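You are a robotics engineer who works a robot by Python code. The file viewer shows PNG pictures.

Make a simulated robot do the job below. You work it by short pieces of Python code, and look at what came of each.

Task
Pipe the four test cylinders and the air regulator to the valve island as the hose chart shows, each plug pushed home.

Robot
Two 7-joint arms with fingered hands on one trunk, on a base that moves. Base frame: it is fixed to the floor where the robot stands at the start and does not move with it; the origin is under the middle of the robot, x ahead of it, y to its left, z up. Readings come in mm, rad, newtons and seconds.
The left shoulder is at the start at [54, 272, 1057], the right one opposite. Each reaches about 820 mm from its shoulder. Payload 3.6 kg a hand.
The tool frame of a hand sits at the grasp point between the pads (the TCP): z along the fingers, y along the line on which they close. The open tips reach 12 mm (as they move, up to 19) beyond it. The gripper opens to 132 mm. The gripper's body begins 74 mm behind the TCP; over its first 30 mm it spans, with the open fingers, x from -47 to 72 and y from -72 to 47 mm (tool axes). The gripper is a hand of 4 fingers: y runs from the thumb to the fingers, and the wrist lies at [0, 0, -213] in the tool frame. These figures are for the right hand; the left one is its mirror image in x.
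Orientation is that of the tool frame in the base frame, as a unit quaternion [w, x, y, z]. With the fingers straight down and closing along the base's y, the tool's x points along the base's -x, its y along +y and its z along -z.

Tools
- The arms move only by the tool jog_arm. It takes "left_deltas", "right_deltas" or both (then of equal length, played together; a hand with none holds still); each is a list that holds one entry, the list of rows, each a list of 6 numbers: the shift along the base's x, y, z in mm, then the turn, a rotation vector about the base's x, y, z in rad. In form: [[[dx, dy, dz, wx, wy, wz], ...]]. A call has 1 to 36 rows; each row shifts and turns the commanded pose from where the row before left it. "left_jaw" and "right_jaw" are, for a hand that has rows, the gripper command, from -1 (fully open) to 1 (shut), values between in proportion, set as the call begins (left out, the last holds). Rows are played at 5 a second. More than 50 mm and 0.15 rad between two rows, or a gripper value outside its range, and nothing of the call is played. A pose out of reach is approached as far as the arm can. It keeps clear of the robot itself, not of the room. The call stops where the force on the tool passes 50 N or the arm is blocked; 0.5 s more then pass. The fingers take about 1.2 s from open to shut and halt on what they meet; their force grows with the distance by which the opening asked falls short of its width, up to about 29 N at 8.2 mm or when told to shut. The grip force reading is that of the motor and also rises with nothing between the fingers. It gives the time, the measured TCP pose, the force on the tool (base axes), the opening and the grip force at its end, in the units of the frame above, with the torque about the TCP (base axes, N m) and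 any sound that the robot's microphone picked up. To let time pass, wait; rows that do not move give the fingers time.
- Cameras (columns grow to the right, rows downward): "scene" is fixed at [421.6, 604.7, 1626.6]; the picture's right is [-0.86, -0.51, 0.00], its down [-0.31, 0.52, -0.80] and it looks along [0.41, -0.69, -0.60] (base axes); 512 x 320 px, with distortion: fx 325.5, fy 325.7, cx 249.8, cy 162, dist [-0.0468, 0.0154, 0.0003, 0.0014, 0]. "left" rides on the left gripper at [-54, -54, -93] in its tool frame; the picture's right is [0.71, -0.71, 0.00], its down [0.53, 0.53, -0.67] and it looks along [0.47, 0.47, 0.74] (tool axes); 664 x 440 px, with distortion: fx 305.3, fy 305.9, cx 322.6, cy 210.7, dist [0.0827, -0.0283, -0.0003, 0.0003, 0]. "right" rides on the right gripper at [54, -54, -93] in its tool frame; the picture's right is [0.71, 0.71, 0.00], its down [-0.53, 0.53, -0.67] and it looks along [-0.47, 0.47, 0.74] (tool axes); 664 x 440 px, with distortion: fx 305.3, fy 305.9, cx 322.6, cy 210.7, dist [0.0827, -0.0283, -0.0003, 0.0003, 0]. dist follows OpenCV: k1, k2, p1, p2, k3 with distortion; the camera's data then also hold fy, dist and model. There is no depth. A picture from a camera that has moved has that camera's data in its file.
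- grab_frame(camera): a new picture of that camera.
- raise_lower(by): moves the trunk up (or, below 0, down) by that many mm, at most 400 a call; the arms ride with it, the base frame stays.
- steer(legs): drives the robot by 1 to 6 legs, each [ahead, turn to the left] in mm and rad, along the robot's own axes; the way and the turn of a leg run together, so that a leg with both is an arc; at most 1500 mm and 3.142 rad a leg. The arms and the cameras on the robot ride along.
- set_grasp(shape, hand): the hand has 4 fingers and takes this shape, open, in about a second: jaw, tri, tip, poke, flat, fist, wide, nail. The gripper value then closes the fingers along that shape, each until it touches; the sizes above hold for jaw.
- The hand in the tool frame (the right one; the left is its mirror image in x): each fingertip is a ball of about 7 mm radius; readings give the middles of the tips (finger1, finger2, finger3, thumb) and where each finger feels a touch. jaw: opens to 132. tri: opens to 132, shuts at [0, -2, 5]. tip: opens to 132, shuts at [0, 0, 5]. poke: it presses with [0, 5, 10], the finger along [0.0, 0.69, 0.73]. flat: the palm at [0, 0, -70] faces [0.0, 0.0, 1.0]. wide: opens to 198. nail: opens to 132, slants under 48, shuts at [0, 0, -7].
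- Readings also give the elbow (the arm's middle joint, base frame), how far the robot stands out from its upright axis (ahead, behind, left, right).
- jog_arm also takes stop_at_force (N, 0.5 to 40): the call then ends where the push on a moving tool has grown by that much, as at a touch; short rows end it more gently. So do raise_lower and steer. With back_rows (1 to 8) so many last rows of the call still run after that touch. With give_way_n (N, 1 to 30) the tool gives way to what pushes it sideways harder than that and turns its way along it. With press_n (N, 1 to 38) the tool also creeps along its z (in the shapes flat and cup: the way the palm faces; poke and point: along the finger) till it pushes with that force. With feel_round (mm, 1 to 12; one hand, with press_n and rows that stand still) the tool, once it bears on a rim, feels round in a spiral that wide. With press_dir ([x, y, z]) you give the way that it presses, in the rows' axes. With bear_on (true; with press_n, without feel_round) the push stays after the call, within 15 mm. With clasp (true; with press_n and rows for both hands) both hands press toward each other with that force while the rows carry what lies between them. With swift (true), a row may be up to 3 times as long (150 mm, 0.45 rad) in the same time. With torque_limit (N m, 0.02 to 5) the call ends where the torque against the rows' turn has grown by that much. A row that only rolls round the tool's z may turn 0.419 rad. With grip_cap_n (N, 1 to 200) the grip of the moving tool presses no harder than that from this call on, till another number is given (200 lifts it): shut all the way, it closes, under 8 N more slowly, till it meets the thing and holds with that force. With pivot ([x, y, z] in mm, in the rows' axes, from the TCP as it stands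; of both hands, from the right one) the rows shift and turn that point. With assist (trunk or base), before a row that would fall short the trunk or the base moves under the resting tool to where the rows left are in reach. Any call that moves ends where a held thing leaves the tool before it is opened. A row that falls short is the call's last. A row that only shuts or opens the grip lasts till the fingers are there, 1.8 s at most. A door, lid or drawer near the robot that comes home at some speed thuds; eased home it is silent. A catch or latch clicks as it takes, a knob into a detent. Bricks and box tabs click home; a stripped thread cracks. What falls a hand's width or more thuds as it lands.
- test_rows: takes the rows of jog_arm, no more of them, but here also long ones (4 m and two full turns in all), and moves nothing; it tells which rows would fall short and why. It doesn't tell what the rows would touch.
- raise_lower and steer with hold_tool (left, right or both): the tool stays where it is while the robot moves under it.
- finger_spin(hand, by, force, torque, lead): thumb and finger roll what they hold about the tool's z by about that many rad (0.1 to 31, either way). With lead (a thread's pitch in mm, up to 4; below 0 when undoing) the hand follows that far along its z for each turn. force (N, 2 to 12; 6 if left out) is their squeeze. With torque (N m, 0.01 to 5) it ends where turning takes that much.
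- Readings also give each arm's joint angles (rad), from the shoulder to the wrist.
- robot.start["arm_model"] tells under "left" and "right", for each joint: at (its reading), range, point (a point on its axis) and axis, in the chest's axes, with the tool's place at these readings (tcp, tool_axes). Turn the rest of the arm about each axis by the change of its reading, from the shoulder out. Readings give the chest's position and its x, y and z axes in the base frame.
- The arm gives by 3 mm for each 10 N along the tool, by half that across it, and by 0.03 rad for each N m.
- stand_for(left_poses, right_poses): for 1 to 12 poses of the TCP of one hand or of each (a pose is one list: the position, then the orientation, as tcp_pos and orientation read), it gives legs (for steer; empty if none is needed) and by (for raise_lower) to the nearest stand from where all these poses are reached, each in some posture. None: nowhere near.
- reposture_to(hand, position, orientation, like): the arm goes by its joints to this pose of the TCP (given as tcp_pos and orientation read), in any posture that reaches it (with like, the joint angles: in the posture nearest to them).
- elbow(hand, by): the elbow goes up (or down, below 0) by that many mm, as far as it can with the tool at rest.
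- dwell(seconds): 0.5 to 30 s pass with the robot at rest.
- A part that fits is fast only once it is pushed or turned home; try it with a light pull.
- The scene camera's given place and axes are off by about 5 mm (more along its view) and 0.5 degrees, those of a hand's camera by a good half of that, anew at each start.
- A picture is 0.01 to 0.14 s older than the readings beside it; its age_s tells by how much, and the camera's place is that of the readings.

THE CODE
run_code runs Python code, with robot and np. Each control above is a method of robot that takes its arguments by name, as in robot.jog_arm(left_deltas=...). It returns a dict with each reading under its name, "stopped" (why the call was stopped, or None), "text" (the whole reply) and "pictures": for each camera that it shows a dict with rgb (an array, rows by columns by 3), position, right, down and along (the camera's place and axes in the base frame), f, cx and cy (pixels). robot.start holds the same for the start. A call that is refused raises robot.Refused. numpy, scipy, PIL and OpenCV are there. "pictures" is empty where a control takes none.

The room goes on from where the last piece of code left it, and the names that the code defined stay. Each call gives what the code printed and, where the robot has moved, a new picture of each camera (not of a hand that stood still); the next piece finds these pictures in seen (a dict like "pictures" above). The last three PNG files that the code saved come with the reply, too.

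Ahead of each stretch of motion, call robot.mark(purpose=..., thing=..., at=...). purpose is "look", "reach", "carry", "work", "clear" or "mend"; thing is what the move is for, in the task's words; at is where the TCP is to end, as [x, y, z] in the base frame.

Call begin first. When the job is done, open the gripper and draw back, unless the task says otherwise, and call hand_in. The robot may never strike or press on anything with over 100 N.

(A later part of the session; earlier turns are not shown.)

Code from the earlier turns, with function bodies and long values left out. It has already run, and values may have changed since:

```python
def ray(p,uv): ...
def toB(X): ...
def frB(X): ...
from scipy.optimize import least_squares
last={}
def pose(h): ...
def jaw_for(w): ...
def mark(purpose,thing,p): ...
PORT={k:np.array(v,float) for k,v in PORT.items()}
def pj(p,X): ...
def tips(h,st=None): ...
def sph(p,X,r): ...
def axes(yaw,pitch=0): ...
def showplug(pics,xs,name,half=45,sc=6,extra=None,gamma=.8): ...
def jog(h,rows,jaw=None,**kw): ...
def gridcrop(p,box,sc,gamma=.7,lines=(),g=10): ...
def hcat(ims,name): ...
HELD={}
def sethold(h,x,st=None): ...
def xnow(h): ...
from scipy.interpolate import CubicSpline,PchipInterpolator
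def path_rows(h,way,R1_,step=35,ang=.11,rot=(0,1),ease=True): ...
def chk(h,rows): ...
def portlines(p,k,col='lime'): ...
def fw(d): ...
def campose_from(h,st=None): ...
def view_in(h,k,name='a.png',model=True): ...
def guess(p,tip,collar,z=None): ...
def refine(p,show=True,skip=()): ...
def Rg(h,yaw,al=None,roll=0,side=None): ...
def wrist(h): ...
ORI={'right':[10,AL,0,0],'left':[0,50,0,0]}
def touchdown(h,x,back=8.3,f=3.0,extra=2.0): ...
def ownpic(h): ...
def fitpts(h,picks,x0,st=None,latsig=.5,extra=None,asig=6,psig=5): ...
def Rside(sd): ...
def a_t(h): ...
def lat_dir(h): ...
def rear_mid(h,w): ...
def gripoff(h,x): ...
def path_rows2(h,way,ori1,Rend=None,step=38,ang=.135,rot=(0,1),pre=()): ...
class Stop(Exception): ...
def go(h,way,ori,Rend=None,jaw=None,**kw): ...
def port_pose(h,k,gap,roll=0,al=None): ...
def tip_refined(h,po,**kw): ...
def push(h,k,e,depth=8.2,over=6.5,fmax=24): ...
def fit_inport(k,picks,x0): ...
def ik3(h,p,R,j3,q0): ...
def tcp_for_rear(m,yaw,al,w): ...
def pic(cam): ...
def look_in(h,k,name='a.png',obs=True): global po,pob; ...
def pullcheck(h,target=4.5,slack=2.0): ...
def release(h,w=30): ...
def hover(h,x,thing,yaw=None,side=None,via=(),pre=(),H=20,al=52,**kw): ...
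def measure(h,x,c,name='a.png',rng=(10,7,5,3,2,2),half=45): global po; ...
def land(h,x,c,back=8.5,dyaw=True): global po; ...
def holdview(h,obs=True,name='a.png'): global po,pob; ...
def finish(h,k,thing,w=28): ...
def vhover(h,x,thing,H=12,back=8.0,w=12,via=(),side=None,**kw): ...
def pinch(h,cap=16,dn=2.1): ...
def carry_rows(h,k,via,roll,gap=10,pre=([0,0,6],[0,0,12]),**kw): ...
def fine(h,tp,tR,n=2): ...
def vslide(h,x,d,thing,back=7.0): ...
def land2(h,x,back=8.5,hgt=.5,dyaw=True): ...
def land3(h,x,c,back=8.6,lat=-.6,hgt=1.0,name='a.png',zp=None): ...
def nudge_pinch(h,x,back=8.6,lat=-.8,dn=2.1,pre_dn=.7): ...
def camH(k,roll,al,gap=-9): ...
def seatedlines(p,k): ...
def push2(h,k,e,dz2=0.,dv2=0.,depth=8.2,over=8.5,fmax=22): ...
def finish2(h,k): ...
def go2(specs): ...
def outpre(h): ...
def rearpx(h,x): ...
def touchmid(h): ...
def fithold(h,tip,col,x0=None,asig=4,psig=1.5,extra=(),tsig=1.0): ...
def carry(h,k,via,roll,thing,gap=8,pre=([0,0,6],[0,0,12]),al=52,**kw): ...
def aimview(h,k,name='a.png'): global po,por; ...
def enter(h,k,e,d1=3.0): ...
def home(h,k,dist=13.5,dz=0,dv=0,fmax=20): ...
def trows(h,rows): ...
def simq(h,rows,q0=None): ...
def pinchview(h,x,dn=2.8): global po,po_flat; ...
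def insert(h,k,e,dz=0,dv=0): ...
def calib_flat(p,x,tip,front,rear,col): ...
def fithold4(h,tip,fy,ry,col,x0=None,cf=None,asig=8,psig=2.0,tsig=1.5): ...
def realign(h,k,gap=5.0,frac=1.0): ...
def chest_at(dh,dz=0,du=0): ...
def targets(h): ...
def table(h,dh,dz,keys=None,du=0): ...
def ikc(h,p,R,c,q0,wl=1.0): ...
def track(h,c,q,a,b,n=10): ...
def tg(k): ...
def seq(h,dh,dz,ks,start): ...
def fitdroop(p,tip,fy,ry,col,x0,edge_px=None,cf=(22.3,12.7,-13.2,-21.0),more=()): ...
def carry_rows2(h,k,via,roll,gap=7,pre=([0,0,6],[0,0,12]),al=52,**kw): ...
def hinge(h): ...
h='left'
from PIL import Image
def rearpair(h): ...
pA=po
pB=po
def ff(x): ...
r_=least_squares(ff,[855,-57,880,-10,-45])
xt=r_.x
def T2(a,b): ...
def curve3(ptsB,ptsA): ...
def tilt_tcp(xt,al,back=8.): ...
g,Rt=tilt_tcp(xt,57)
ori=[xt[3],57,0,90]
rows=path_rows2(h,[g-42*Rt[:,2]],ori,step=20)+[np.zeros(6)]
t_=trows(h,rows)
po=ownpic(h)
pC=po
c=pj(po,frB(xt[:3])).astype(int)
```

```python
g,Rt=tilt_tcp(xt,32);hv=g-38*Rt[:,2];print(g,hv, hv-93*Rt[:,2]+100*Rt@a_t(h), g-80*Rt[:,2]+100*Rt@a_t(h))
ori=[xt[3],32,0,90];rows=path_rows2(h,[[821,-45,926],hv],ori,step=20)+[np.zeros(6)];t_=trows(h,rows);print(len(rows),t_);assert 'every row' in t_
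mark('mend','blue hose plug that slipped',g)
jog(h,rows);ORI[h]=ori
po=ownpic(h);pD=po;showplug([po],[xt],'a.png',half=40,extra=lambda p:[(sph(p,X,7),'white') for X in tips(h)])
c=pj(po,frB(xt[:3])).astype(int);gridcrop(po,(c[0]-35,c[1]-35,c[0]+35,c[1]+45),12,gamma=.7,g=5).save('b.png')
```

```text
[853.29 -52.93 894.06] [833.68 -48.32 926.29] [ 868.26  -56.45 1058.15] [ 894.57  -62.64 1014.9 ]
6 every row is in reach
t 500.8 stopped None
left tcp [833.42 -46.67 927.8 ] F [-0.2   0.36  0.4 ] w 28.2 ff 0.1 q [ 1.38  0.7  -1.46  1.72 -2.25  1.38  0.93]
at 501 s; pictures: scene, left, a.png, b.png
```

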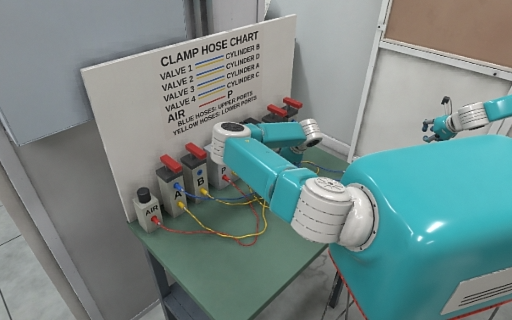

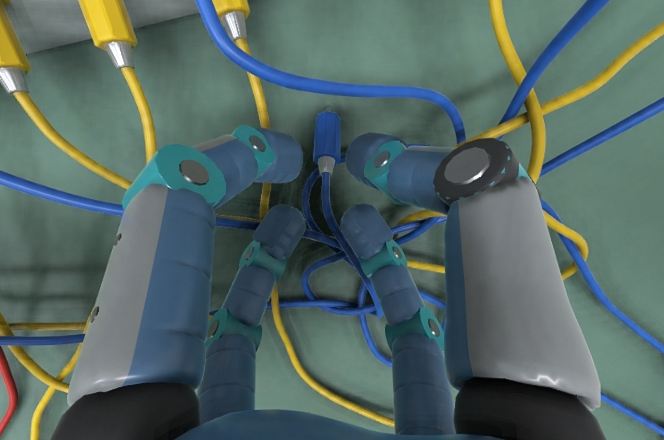

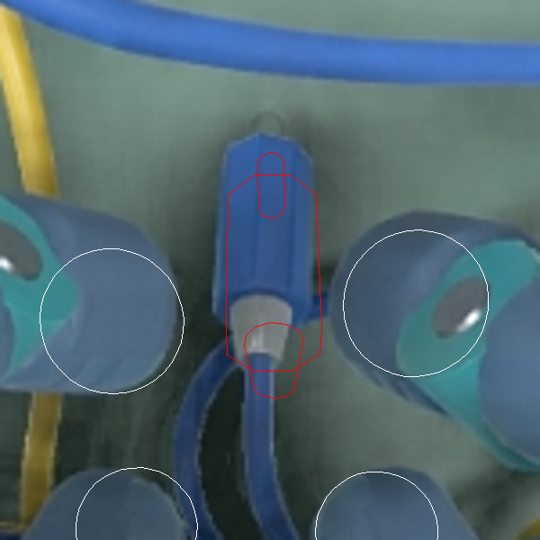

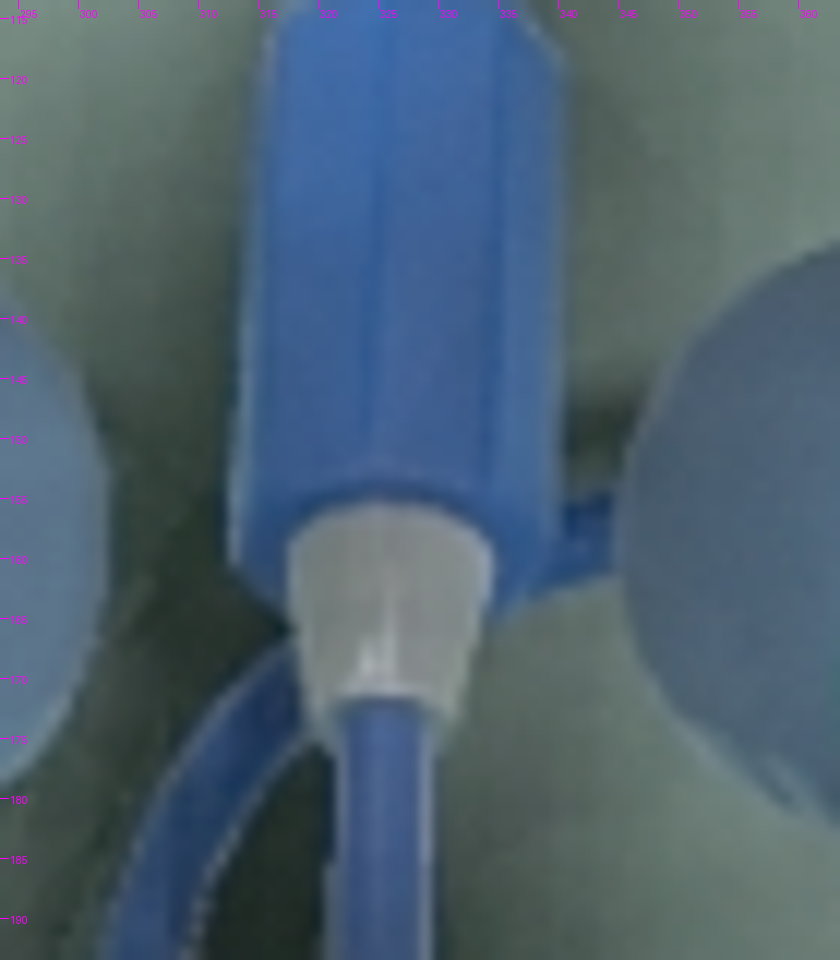

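```python
gridcrop(po,(300,95,355,185),10,gamma=.6,g=5).save('b.png')
def ff(x,wC=1.):
    F,L,N=axes(x[3],x[4]);P=lambda p,a,u=0:pj(p,frB(x[:3]+a*F+u*N))
    return np.r_[P(pD,-21)-(325.5,173.8),P(pD,-13.5)-(325.9,160),P(pD,12.7,6.7)-(327.3,111),wC*(P(pC,-21)-(324,167.3)),wC*(P(pC,-13.5)-(324.8,158.7)),wC*(P(pC,12.7,6.7)-(325.5,123.4)),((x[:3]+21*F)[2]-863)/1]
for wC in (1,.05):
    r_=least_squares(ff,xt,args=(wC,));print(r_.x,r_.fun)
    x5=r_.x
    if wC==1:x6=r_.x
showplug([pC,pD],[x6,x5],'a.png',half=40)
```

```text
[857.97 -54.53 873.94 -14.7  -33.28] [ 1.73 -0.23  1.53  0.81  1.17 -0.2  -1.43 -0.21 -1.86  0.16 -1.16 -0.41 -0.59]
[858.06 -53.81 874.88 -15.17 -34.53] [ 0.04 -0.47 -0.03  0.65  0.01 -0.16 -0.16 -0.08 -0.17 -0.05 -0.11 -0.04 -0.02]
at 501 s; pictures: b.png, a.png
```

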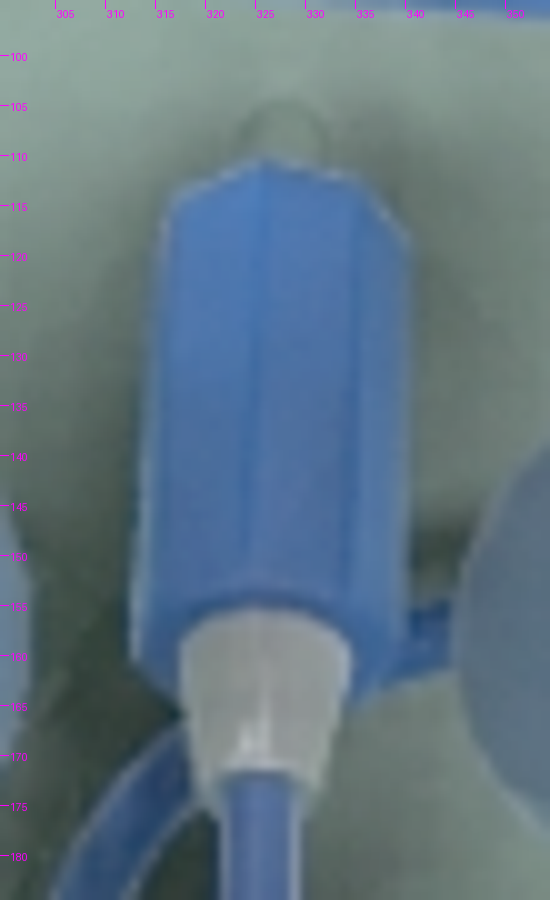

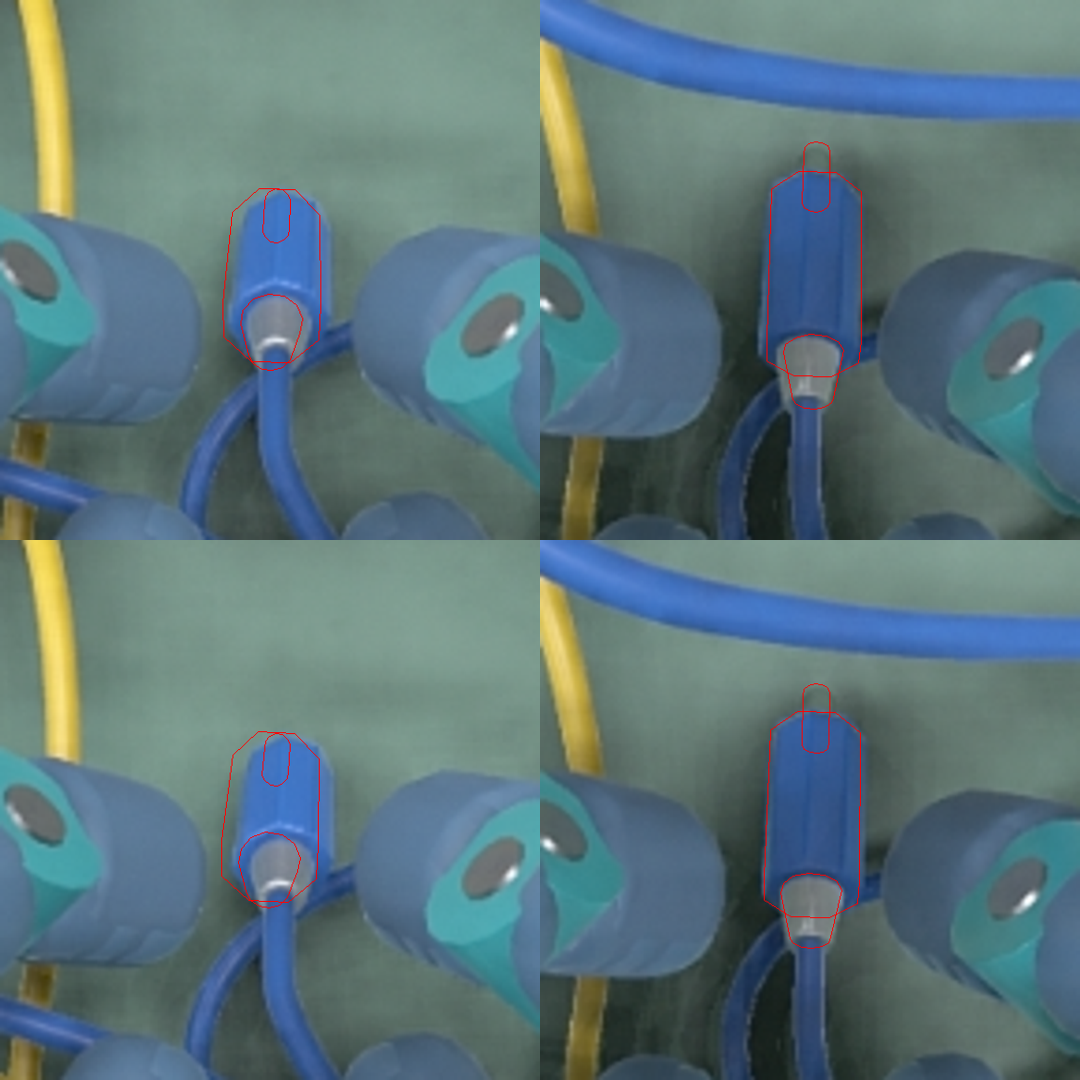

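```python
xt=x5;g,Rt=tilt_tcp(np.r_[xt[:3],ORI[h][0],xt[4]],32,back=7.5);d=g-pose(h)[0];print(g,d)
mark('mend','blue hose plug that slipped',g)
zt=Rt[:,2];dl=d-zt*(d@zt);da=zt*(d@zt)
rows=[fw(da*a+dl*b) for a,b in ((.2,0),(.3,.2),(.25,.4),(.15,.4),(.1,0))]+[np.zeros(6)]
jog(h,rows,stop_at_force=6)
po=ownpic(h);pE=po;showplug([po],[xt],'a.png',half=36,extra=lambda p:[(sph(p,X,7),'white') for X in tips(h)])
gridcrop(po,(290,150,360,260),9,gamma=.6,g=5).save('b.png');print(pose(h)[0]-g)
```

```text
[858.71 -52.73 889.96] [ 25.29  -6.06 -37.84]
t 503.1 stopped None
left tcp [858.51 -55.   889.7 ] F [-0.33  1.26  1.4 ] w 28.1 ff 0.1 q [ 1.33  0.65 -1.49  1.57 -2.29  1.29  0.87]
[-0.2  -2.27 -0.26]
at 503 s; pictures: scene, left, a.png, b.png
```

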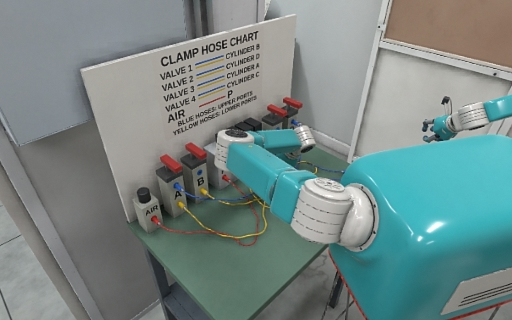

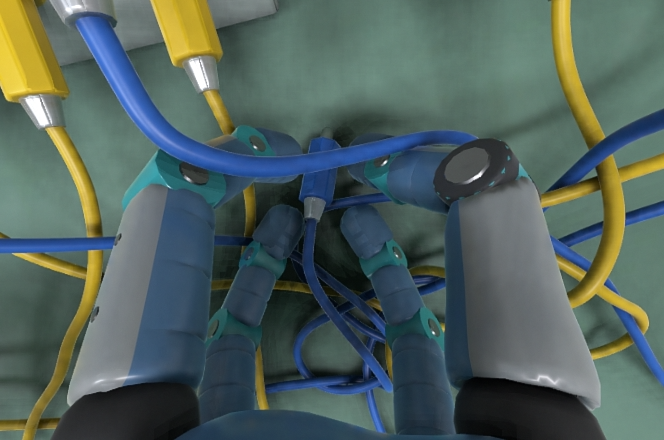

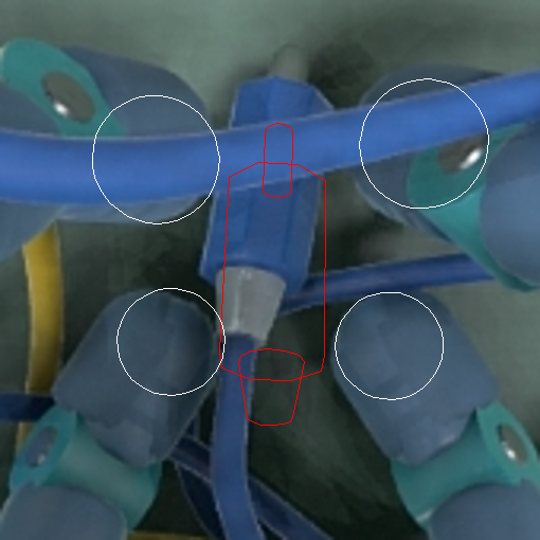

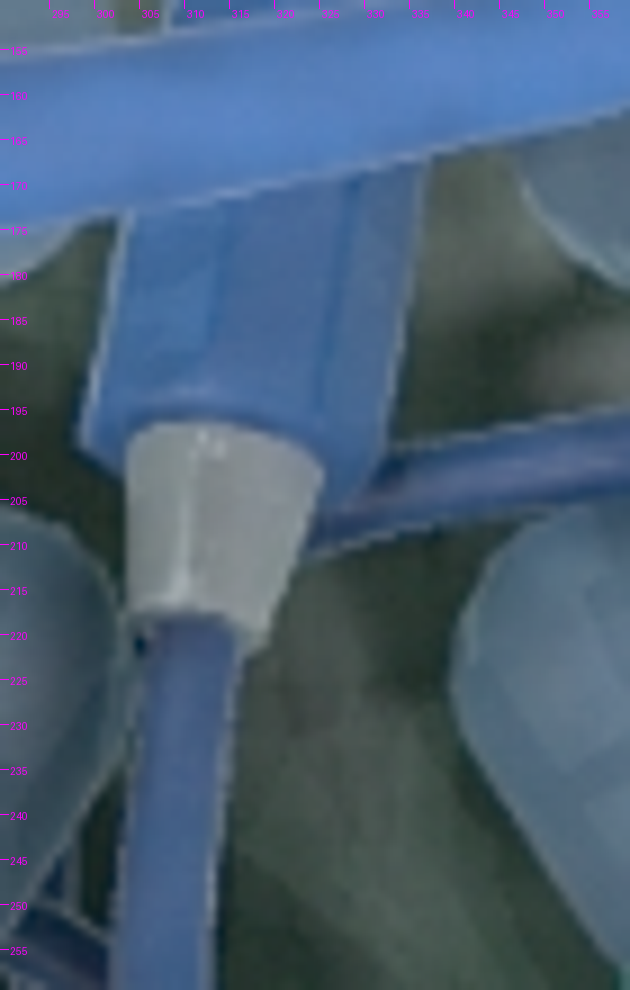

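```python
gridcrop(po,(290,120,360,230),9,gamma=.6,g=5).save('b.png')
def fit1(p,x0,col,rear,front,tip=None,w=None):
    def ff(x):
        F,L,N=axes(x[3],x[4]);P=lambda a,u=0,l=0:pj(p,frB(x[:3]+a*F+u*N+l*L))
        zmin=min((x[:3]+21*F)[2]-2,(x[:3]+12.7*F-6.7*N)[2])
        r=np.r_[P(-21)-col,P(-13.5)-rear,P(12.7,6.7)-front,(zmin-861)/.7]
        if tip is not None:r=np.r_[r,P(22.4)-tip]
        return r
    r=least_squares(ff,x0);print(r.x,r.fun);F,L,N=axes(r.x[3],r.x[4]);print('width px',np.linalg.norm(pj(p,frB(r.x[:3]-13*F+6.7*L))-pj(p,frB(r.x[:3]-13*F-6.7*L))));return r.x
x7=fit1(po,xt,(311.5,219.5),(315.2,199.5),(324,138))
showplug([po],[x7],'a.png',half=36,extra=lambda p:[(sph(p,X,7),'white') for X in tips(h)])
```

```text
[868.81 -55.11 875.4  -21.99 -36.18] [ 0.47 -1.25 -0.61  1.62  0.13 -0.34  0.01]
width px 33.984557467305486
at 503 s; pictures: b.png, a.png
```

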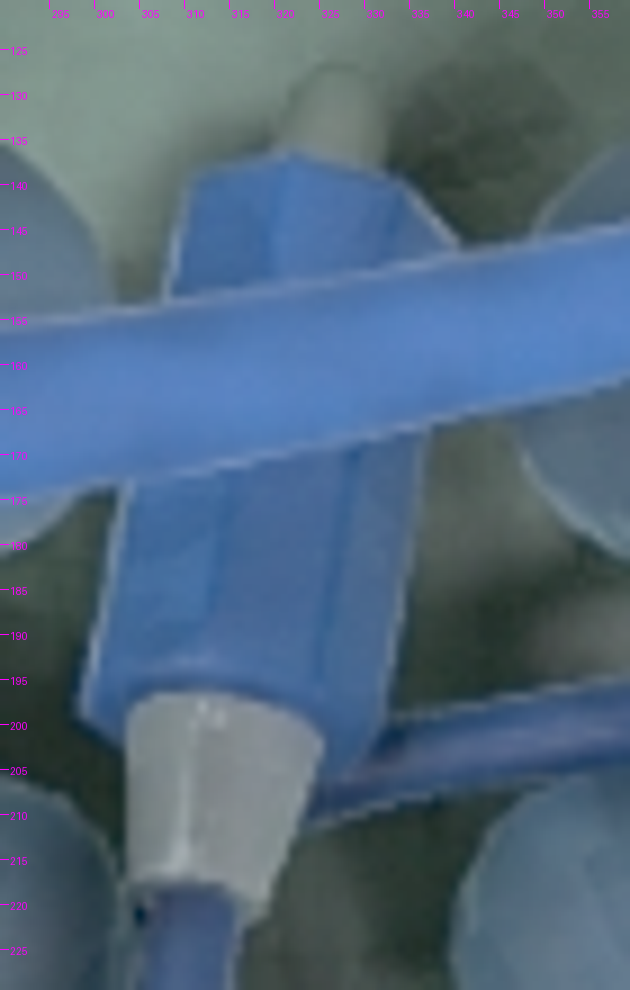

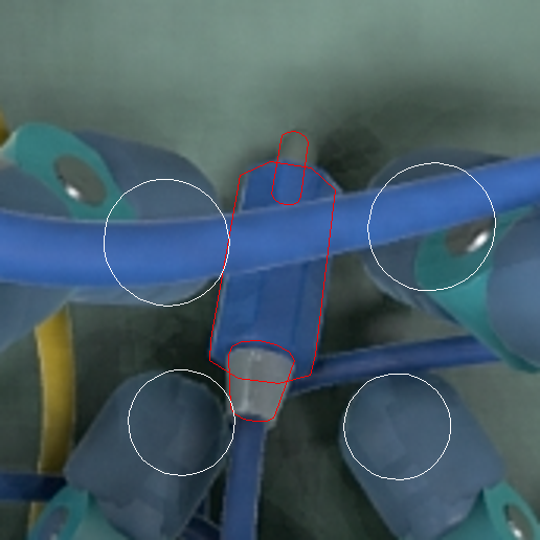

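```python
xt=x7;yaw=-19.;g,Rt=tilt_tcp(np.r_[xt[:3],yaw,xt[4]],32,back=6.5);d=g-pose(h)[0];print(g,d,PORT['Cb'],g-80*Rt[:,2]+100*Rt@a_t(h))
dy=np.radians(yaw-ORI[h][0])
mark('mend','blue hose plug that slipped',g)
rows=[np.r_[frB(d/3),0,0,dy/3]]*3+[np.zeros(6)]
jog(h,rows,stop_at_force=6);ORI[h][0]=yaw
po=ownpic(h);pE=po;showplug([po],[xt],'a.png',half=36,extra=lambda p:[(sph(p,X,7),'white') for X in tips(h)])
gridcrop(po,(290,135,360,255),9,gamma=.6,g=5).save('b.png');print(pose(h)[0]-g)
```

```text
[870.44 -54.4  890.06] [11.94  0.59  0.36] [ 933.97 -126.3   985.81] [ 910.54  -68.21 1010.9 ]
t 504.4 stopped None
left tcp [869.04 -55.3  891.4 ] F [-2.41 -1.06  0.5 ] w 28.3 ff 0.0 q [ 1.32  0.69 -1.5   1.57 -2.29  1.2   0.76]
[-1.4  -0.9   1.34]
at 504 s; pictures: scene, left, a.png, b.png
```

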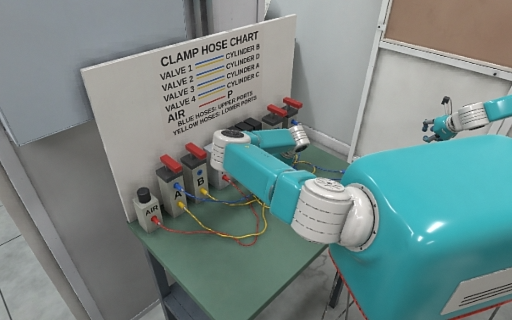

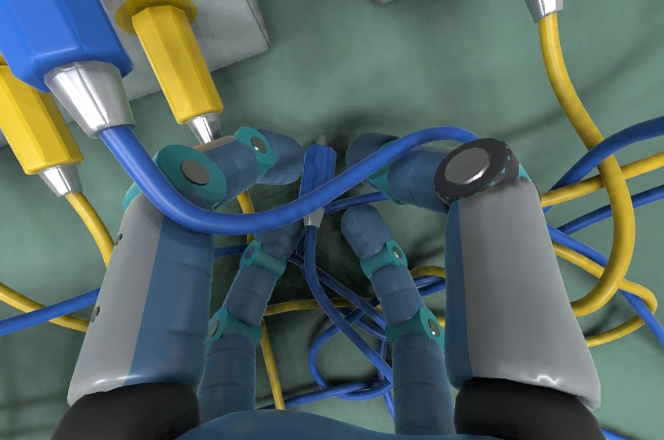

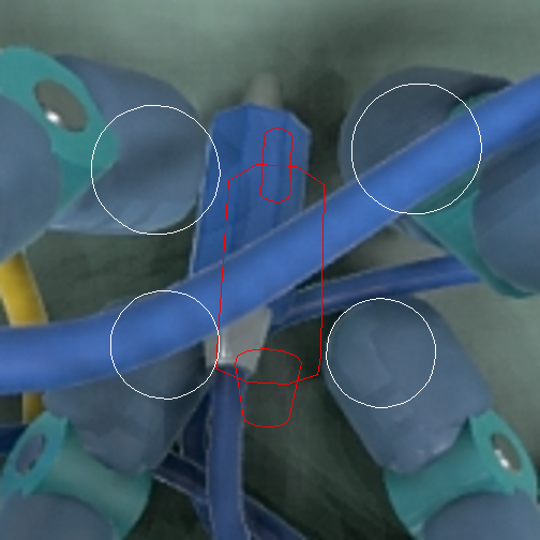

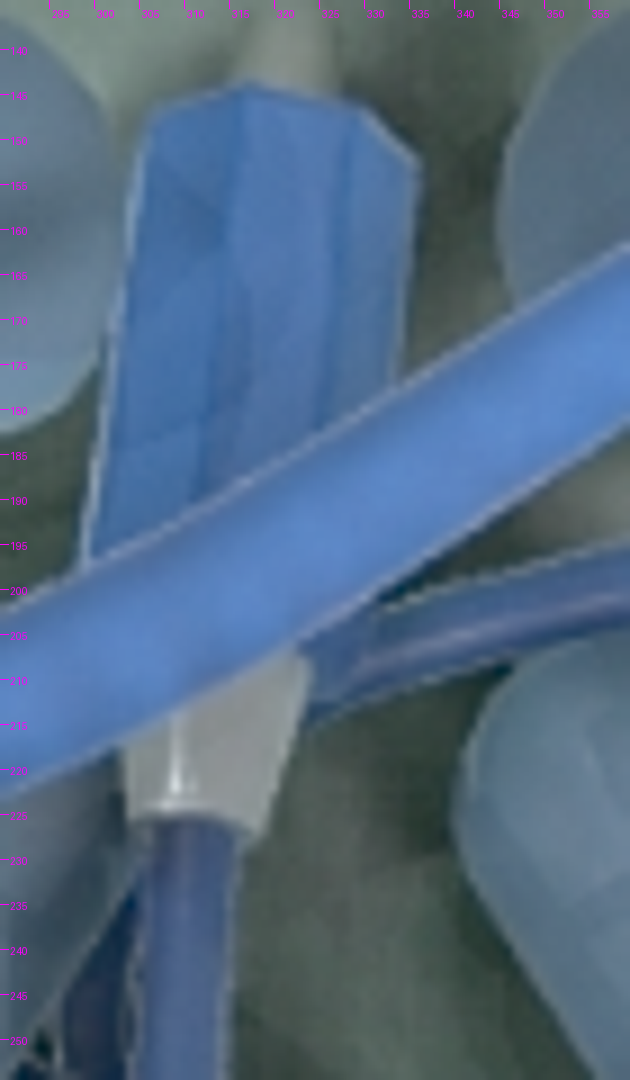

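```python
x8=fit1(po,xt,(311,226.5),(314,206.5),(319.5,144.3))
p_,R_=pose(h)
def toolpt(px,y=None,x=None):
    o,d=ray(po,px);o=R_.T@(toB(o)-p_);d=R_.T@toB(d);t=(y-o[1])/d[1] if y is not None else (x-o[0])/d[0];return o+t*d
print('f1 knuckle',toolpt((194,173),y=-10),'f1 dip',toolpt((259,145),y=-8),'f1 base',toolpt((140,385),y=-8),'thumb kn',toolpt((466,166),x=-10))
for k in ('4b','4y'):
    print(k,R_.T@(PORT[k]-[35,0,0]-p_),R_.T@(PORT[k]-[26,0,0]-p_))
yaw=-24.;g,Rt=tilt_tcp(np.r_[x8[:3],yaw,x8[4]],32,back=7.5);print(g,g-p_,R_.T@(g-p_),g-80*Rt[:,2]+100*Rt@a_t(h))
for k in ('4b','4y'):
    print(k,Rt.T@(PORT[k]-[35,0,0]-g),Rt.T@(PORT[k]-[26,0,0]-g))
```

```text
[877.16 -54.52 873.59 -24.9  -30.23] [ 0.53 -1.17 -0.67  1.47  0.14 -0.28  0.02]
width px 32.58133010536026
f1 knuckle [-45.86 -10.   -38.54] f1 dip [-34.27  -8.   -11.15] f1 base [-39.51  -8.   -73.03] thumb kn [-10.   -47.21 -37.47]
4b [-60.29 -11.28 -43.8 ] [-67.48 -14.25 -39.26]
4y [-43.15   5.53  -5.65] [-50.34   2.56  -1.11]
[877.72 -53.45 888.18] [ 8.68  1.85 -3.22] [-6.58 -0.06  6.78] [ 916.47  -70.7  1009.02]
4b [-52.57  -9.35 -52.13] [-60.09 -11.69 -47.77]
4y [-35.68   7.54 -13.91] [-43.2    5.2   -9.55]
at 504 s; pictures: none, as the robot has not moved
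```

```python
a_=a_t(h);l_=np.cross([0,0,1],a_)
F,L,N=axes(x8[3],x8[4]);print('lat axis in bench',R_@l_)
for nm,s in (('hose',-30),('collar end',-21),('rear',-13.5),('mid',0),('front',12.7)):
    q=R_.T@(x8[:3]+s*F-p_);print(nm,'a %.1f l %.1f z %.1f'%(q@a_,q@l_,q[2]))
print([(round(np.array(t)@a_,1),round(np.array(t)@l_,1),t[2]) for t in last[h+'_fingertips']])
```

```text
lat axis in bench [-0.33 -0.94 -0.01]
hose a -17.0 l -5.9 z -7.5
collar end a -12.9 l -5.1 z 0.5
rear a -9.4 l -4.5 z 7.1
mid a -3.2 l -3.3 z 19.0
front a 2.6 l -2.3 z 30.3
[(np.float64(13.2), np.float64(-13.0), 4.6), (np.float64(-14.0), np.float64(-13.9), 5.5), (np.float64(-14.8), np.float64(14.1), 4.8), (np.float64(15.2), np.float64(15.5), 5.7)]
at 504 s; pictures: none, as the robot has not moved
```

```python
mark('mend','blue hose plug that slipped',pose(h)[0]+[-27,2,0])
r=jog(h,[np.zeros(6)]*6,jaw=1,grip_cap_n=9);print(last[h+'_fingertips'])
po=ownpic(h);gridcrop(po,(290,125,360,255),8,gamma=.6,g=5).save('b.png')
```

```text
t 506.1 stopped None
left tcp [871.53 -53.4  889.5 ] F [-0.05  0.19  0.8 ] w 4.9 ff 8.6 q [ 1.32  0.69 -1.5   1.57 -2.29  1.2   0.76]
   left_touch: [[-2.5, -1.3, 6.7], [1.9, 8.8, 7.0], [7.1, 2.9, 6.3], -]
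[[-6.7, -0.2, 4.7], [0.4, 12.2, 4.9], [11.9, -0.1, 6.0], [0.5, -5.5, 4.2]]
at 506 s; pictures: scene, left, b.png
```

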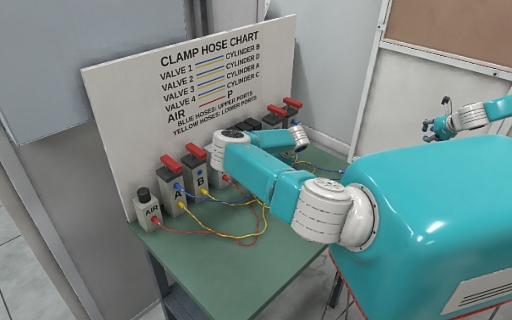

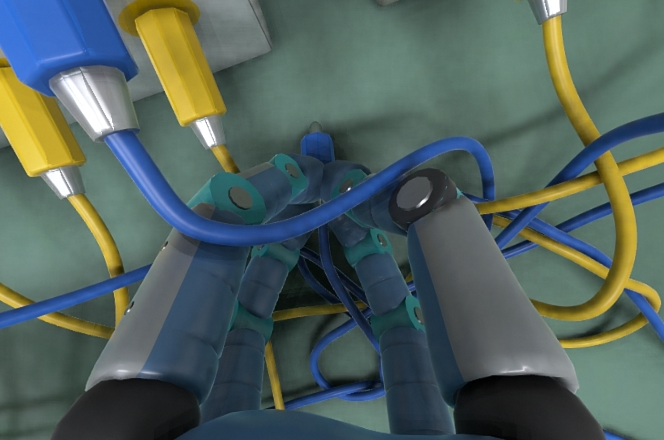

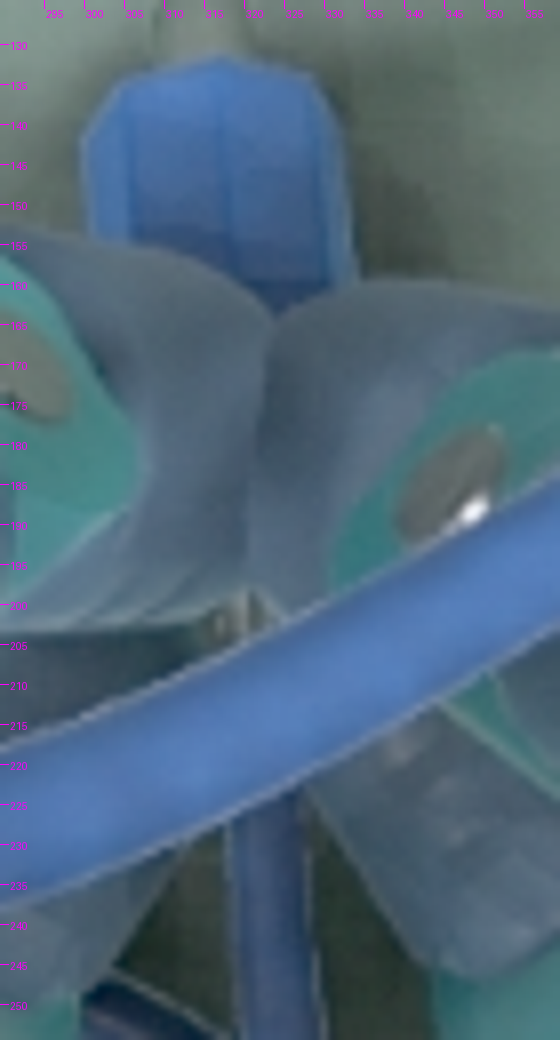

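```python
r=jog(h,[fw([-5,0,.6]),fw([-11,0,0]),fw([-11,0,0]),fw([-6,0,-1.5]),np.zeros(6)]);print(last[h+'_fingertips'])
po=ownpic(h);gridcrop(po,(290,115,360,255),7,gamma=.6,g=5).save('b.png')
```

```text
t 507.5 stopped None
left tcp [838.57 -52.02 889.3 ] F [1.67 0.34 2.5 ] w 4.9 ff 9.7 q [ 1.32  0.68 -1.5   1.68 -2.33  1.27  0.85]
   left_touch: [-, [2.4, 8.5, 6.1], [6.8, 2.9, 6.0], -]
[[-6.7, -0.2, 4.7], [0.1, 10.6, 5.0], [10.2, 0.2, 5.2], [0.5, -5.5, 4.2]]
at 508 s; pictures: scene, left, b.png
```

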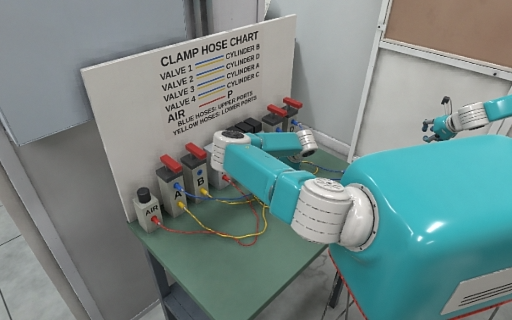

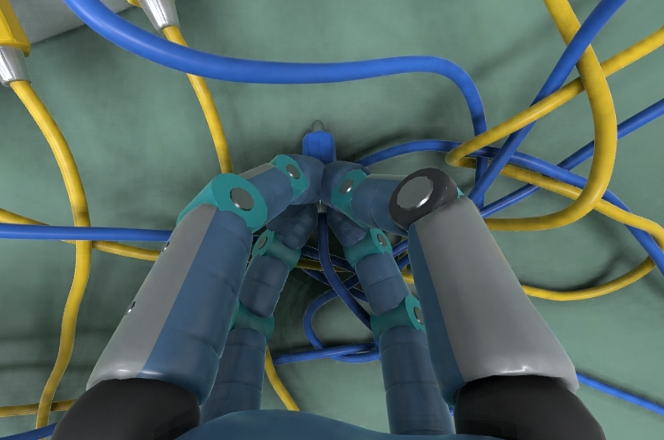

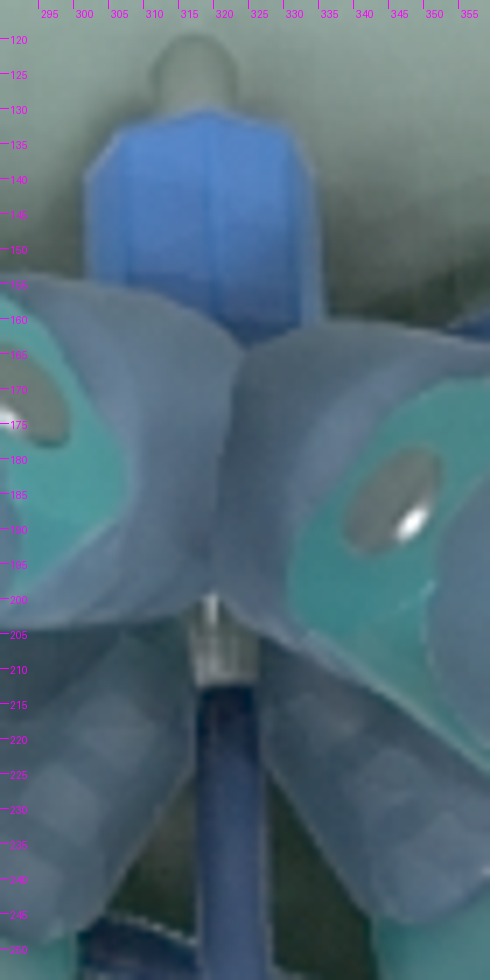

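```python
r=jog(h,[fw([0,0,-1])]*2+[np.zeros(6)]*3,jaw=jaw_for(33));po=ownpic(h);gridcrop(po,(285,105,365,245),7,gamma=.6,g=5).save('b.png')
```

```text
t 509.0 stopped None
left tcp [838.76 -53.11 886.6 ] F [0.79 0.93 1.  ] w 35.4 ff 0.1 q [ 1.31  0.68 -1.5   1.67 -2.33  1.26  0.85]
at 509 s; pictures: scene, left, b.png
```

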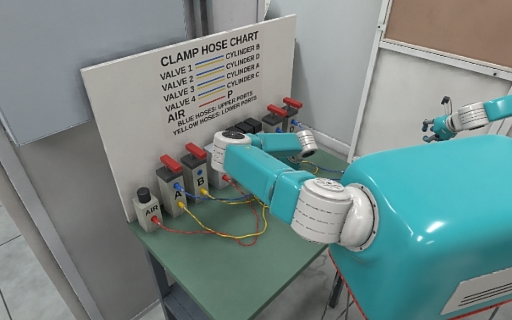

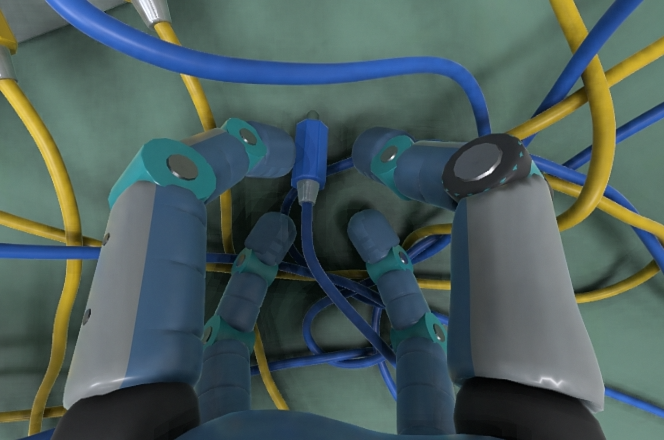

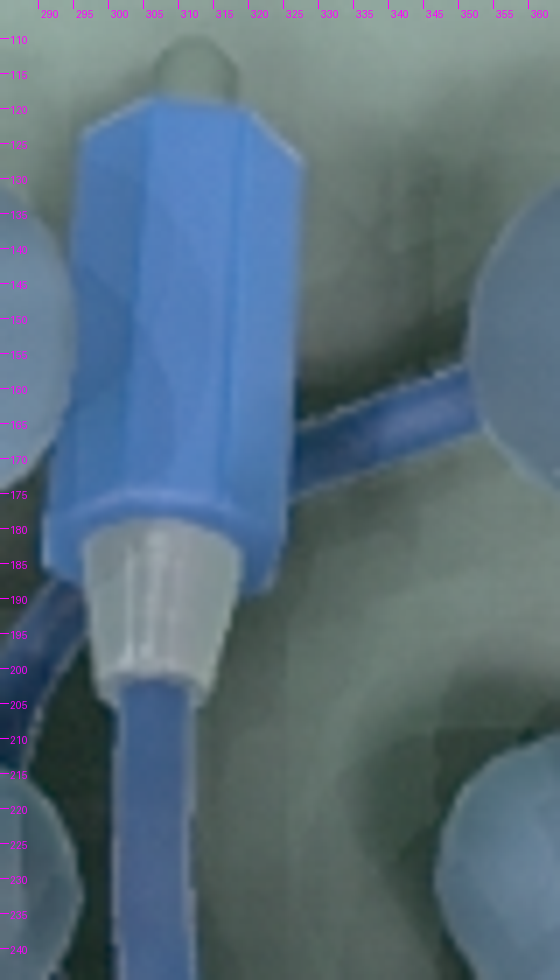

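```python
x9=fit1(po,[845,-52,875,-20,-33],(306.6,203.2),(308,183.5),(311.8,118.5))
p_,R_=pose(h);F,L,N=axes(x9[3],x9[4])
for nm,s in (('collar end',-21),('rear',-13.5),('pinch',-7.5),('mid',0),('front',12.7)):
    q=R_.T@(x9[:3]+s*F-p_);print(nm,'a %.1f l %.1f z %.1f'%(q@a_,q@l_,q[2]))
yaw=-19.;g,Rt=tilt_tcp(np.r_[x9[:3],yaw,x9[4]],32,back=7.5);print(g,g-p_)
for k in ('4b','4y'):
    print(k,Rt.T@(PORT[k]-[35,0,0]-g))
showplug([po],[x9],'a.png',half=36,extra=lambda p:[(sph(p,X,7),'white') for X in tips(h)])
```

```text
[856.79 -53.29 874.79 -22.26 -34.13] [ 0.05 -0.92 -0.07  1.17  0.01 -0.24  0.01]
width px 34.93769981517549
collar end a -0.3 l -6.7 z -0.1
rear a 2.7 l -6.4 z 6.8
pinch a 5.1 l -6.1 z 12.3
mid a 8.1 l -5.8 z 19.1
front a 13.2 l -5.2 z 30.7
[857.52 -52.27 889.82] [18.76  0.84  3.22]
4b [-68.42 -18.81 -39.03]
4y [-51.53  -1.92  -0.8 ]
at 509 s; pictures: a.png
```

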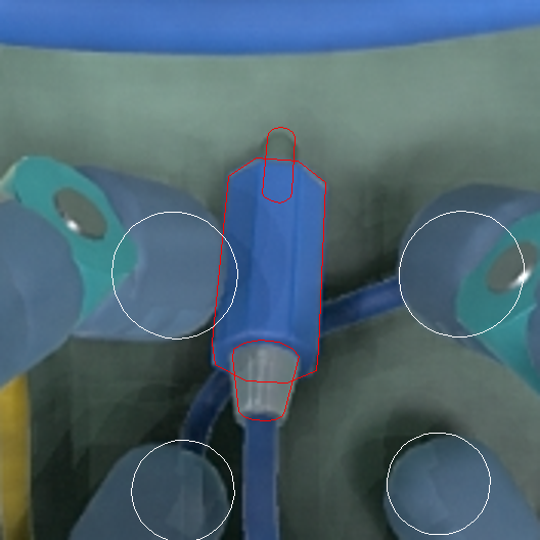

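```python
xt=x9;d=g-pose(h)[0];Lh=axes(-19)[1];dl=Lh*(d@Lh);da=d-dl
mark('mend','blue hose plug that slipped',g)
rows=[fw(dl*.7+da*.15+[0,0,1]),fw(dl*.3+da*.35+[0,0,1]),fw(da*.35-[0,0,1]),fw(da*.15-[0,0,1]),np.zeros(6)]
jog(h,rows,stop_at_force=6)
po=ownpic(h);showplug([po],[xt],'a.png',half=36,extra=lambda p:[(sph(p,X,7),'white') for X in tips(h)])
gridcrop(po,(290,135,360,265),8,gamma=.6,g=5).save('b.png');print(pose(h)[0]-g)
```

```text
t 510.3 stopped None
left tcp [856.35 -51.95 891.  ] F [ 0.03 -0.1  -0.3 ] w 33.8 ff 0.1 q [ 1.32  0.69 -1.49  1.62 -2.3   1.23  0.79]
[-1.16  0.32  1.18]
at 510 s; pictures: scene, left, a.png, b.png
```

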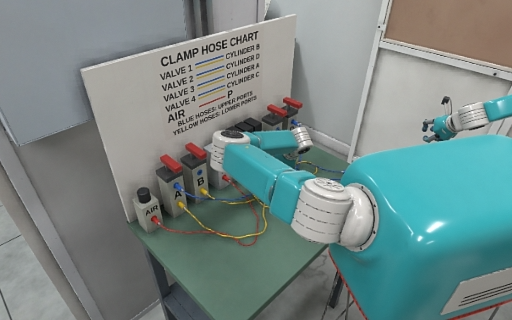

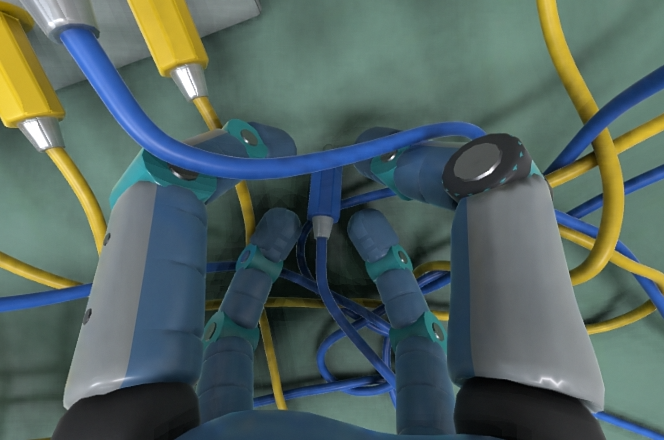

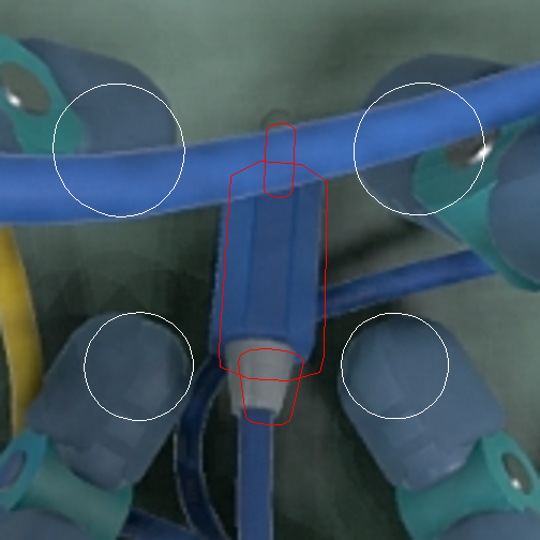

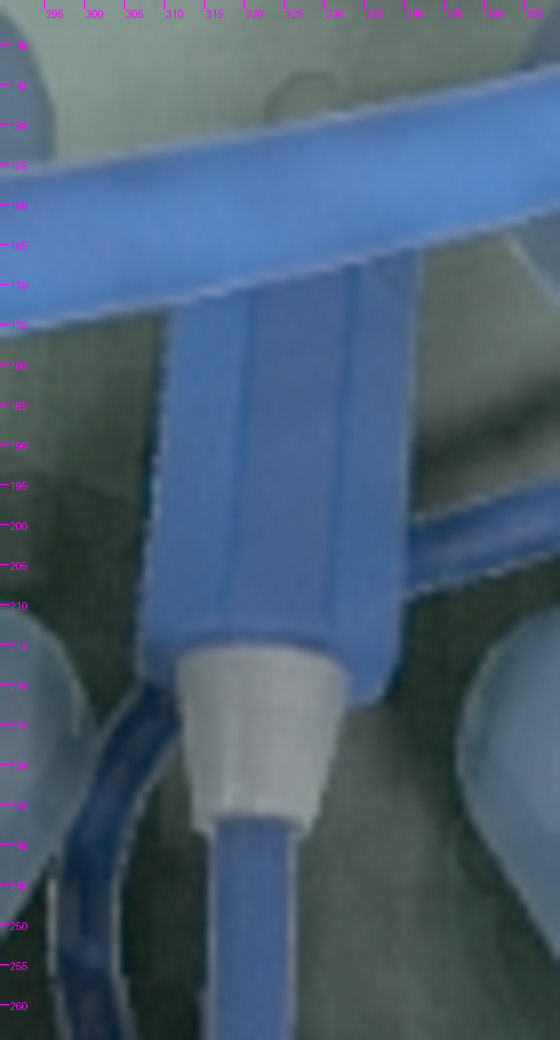

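```python
def fit2(p,x0,col,rear,tip,w=None):
    def ff(x):
        F,L,N=axes(x[3],x[4]);P=lambda a,u=0,l=0:pj(p,frB(x[:3]+a*F+u*N+l*L))
        zmin=min((x[:3]+21*F)[2]-2,(x[:3]+12.7*F-6.7*N)[2])
        return np.r_[P(-21)-col,P(-13.5)-rear,P(21.5,1.2)-tip,(zmin-861)/.7]
    r=least_squares(ff,x0);print(r.x,r.fun);F,L,N=axes(r.x[3],r.x[4]);print('width px',np.linalg.norm(pj(p,frB(r.x[:3]-13*F+6.7*L))-pj(p,frB(r.x[:3]-13*F-6.7*L))));return r.x
x10=fit2(po,xt,(321,237.5),(322.5,217.5),(327.8,143.3))
p_,R_=pose(h);F,L,N=axes(x10[3],x10[4])
for nm,s in (('collar end',-21),('rear',-13.5),('pinch',-7.5),('mid',0),('front',12.7)):
    q=R_.T@(x10[:3]+s*F-p_);print(nm,'a %.1f l %.1f z %.1f'%(q@a_,q@l_,q[2]))
g,Rt=tilt_tcp(np.r_[x10[:3],yaw,x10[4]],32,back=7.5);print(g,g-p_)
for k in ('4b','4y'):
    print(k,Rt.T@(PORT[k]-[35,0,0]-g))
```

```text
[859.18 -53.03 873.28 -23.63 -29.05] [ 0.12 -1.19 -0.13  1.21  0.01 -0.01  0.12]
width px 32.3275065148755
collar end a -16.9 l -1.3 z -1.7
rear a -13.3 l -0.8 z 4.8
pinch a -10.5 l -0.4 z 10.1
mid a -6.9 l 0.1 z 16.6
front a -0.7 l 1.0 z 27.7
[859.58 -51.89 887.74] [ 3.23  0.06 -3.26]
4b [-67.37 -19.22 -41.75]
4y [-50.49  -2.33  -3.53]
at 510 s; pictures: none, as the robot has not moved
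```

```python
d=g-pose(h)[0]
jog(h,[fw(d*.6),fw(d*.4),np.zeros(6)])
po=ownpic(h);po_flat=po
r=jog(h,[np.zeros(6)]*8,jaw=1,grip_cap_n=16);print(last[h+'_fingertips'])
po=ownpic(h);hcat([gridcrop(po_flat,(300,132,350,258),8,gamma=.6,g=5),gridcrop(po,(300,132,350,258),8,gamma=.6,g=5)],'a.png')
```

```text
t 511.3 stopped None
left tcp [859.83 -52.58 888.4 ] F [-1.4  -0.58  1.1 ] w 33.6 ff 0.1 q [ 1.31  0.69 -1.49  1.6  -2.31  1.22  0.79]
t 514.5 stopped None
left tcp [860.44 -52.93 886.6 ] F [0.16 0.56 1.1 ] w 4.7 ff 15.9 q [ 1.31  0.69 -1.49  1.6  -2.31  1.22  0.79]
   left_touch: [-, [1.6, 12.9, 5.2], [9.7, 2.3, 4.7], -]
[[-6.8, -0.4, 4.7], [-0.1, 16.9, 4.9], [12.3, 0.2, 4.2], [0.1, -4.3, 5.7]]
at 515 s; pictures: scene, left, a.png
```

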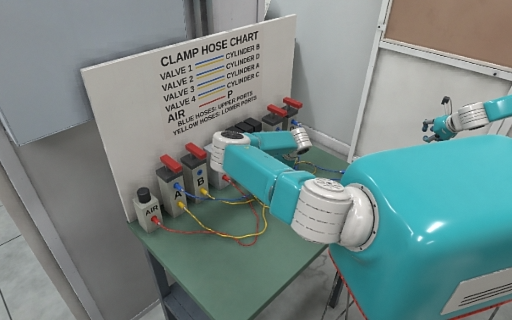

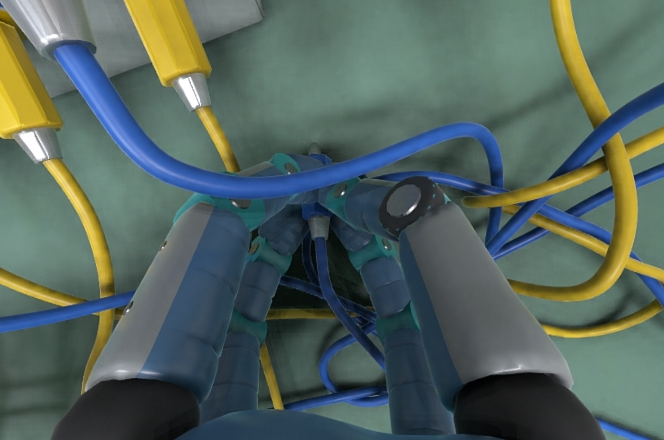

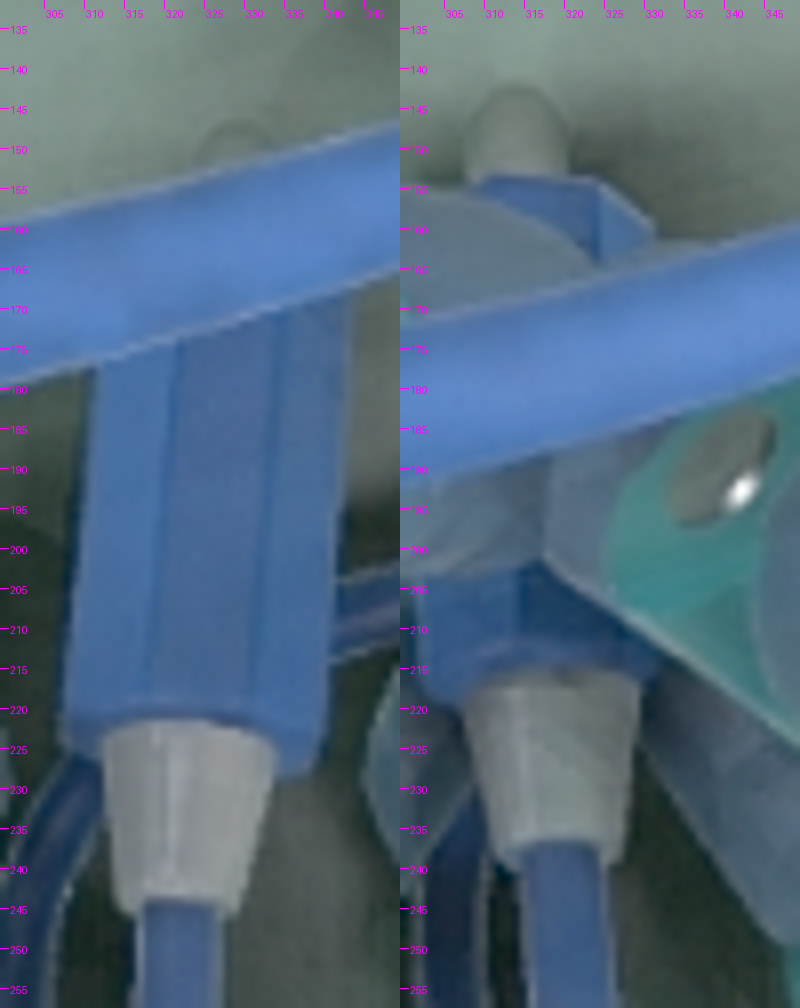

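```python
xh=fithold4(h,(314.2,142.2),153.3,215,(319.6,237),x0=np.r_[x10[:3]+[1,1,0],-17,-29],asig=8,psig=2.5,tsig=1.5); sethold(h,xh)
print('rel angle',np.degrees(np.arccos(HELD[h][1][2]))); F=axes(xh[3],xh[4])[0]; print('nose z',(xh[:3]+21*F)[2]-2)
```

```text
from [860.18 -52.03 873.28 -17.   -29.  ] fit [864.86 -51.06 870.77 -15.35 -29.21] res [ 0.03 -0.88  0.05  2.11  0.71 -2.01  1.02] touch rel [-11.03  -1.17   1.45]
tip change [ 2.56  0.69 -5.02]
held tip [-6.73 -0.48 34.83] axis [-0.38 -0.29  0.88]
rel angle 28.5911755911552
nose z 858.5203737139811
at 515 s; pictures: none, as the robot has not moved
```

```python
r=jog(h,[fw([-.4,0,-1.1])]*3+[np.zeros(6)]*2);print(last[h+'_fingertips'])
po0=po;po=ownpic(h);hcat([gridcrop(po0,(297,125,347,251),8,gamma=.6,g=5),gridcrop(po,(297,125,347,251),8,gamma=.6,g=5)],'a.png')
```

```text
t 515.6 stopped None
left tcp [859.23 -53.05 885.9 ] F [0.73 1.13 5.2 ] w 4.6 ff 16.1 q [ 1.31  0.68 -1.5   1.61 -2.32  1.22  0.79]
   left_touch: [-, [2.2, 13.9, 4.8], [10.4, 3.6, 4.6], -]
[[-6.8, -0.4, 4.7], [-0.1, 16.9, 4.9], [12.3, 0.2, 4.2], [0.1, -4.3, 5.7]]
at 516 s; pictures: scene, a.png
```

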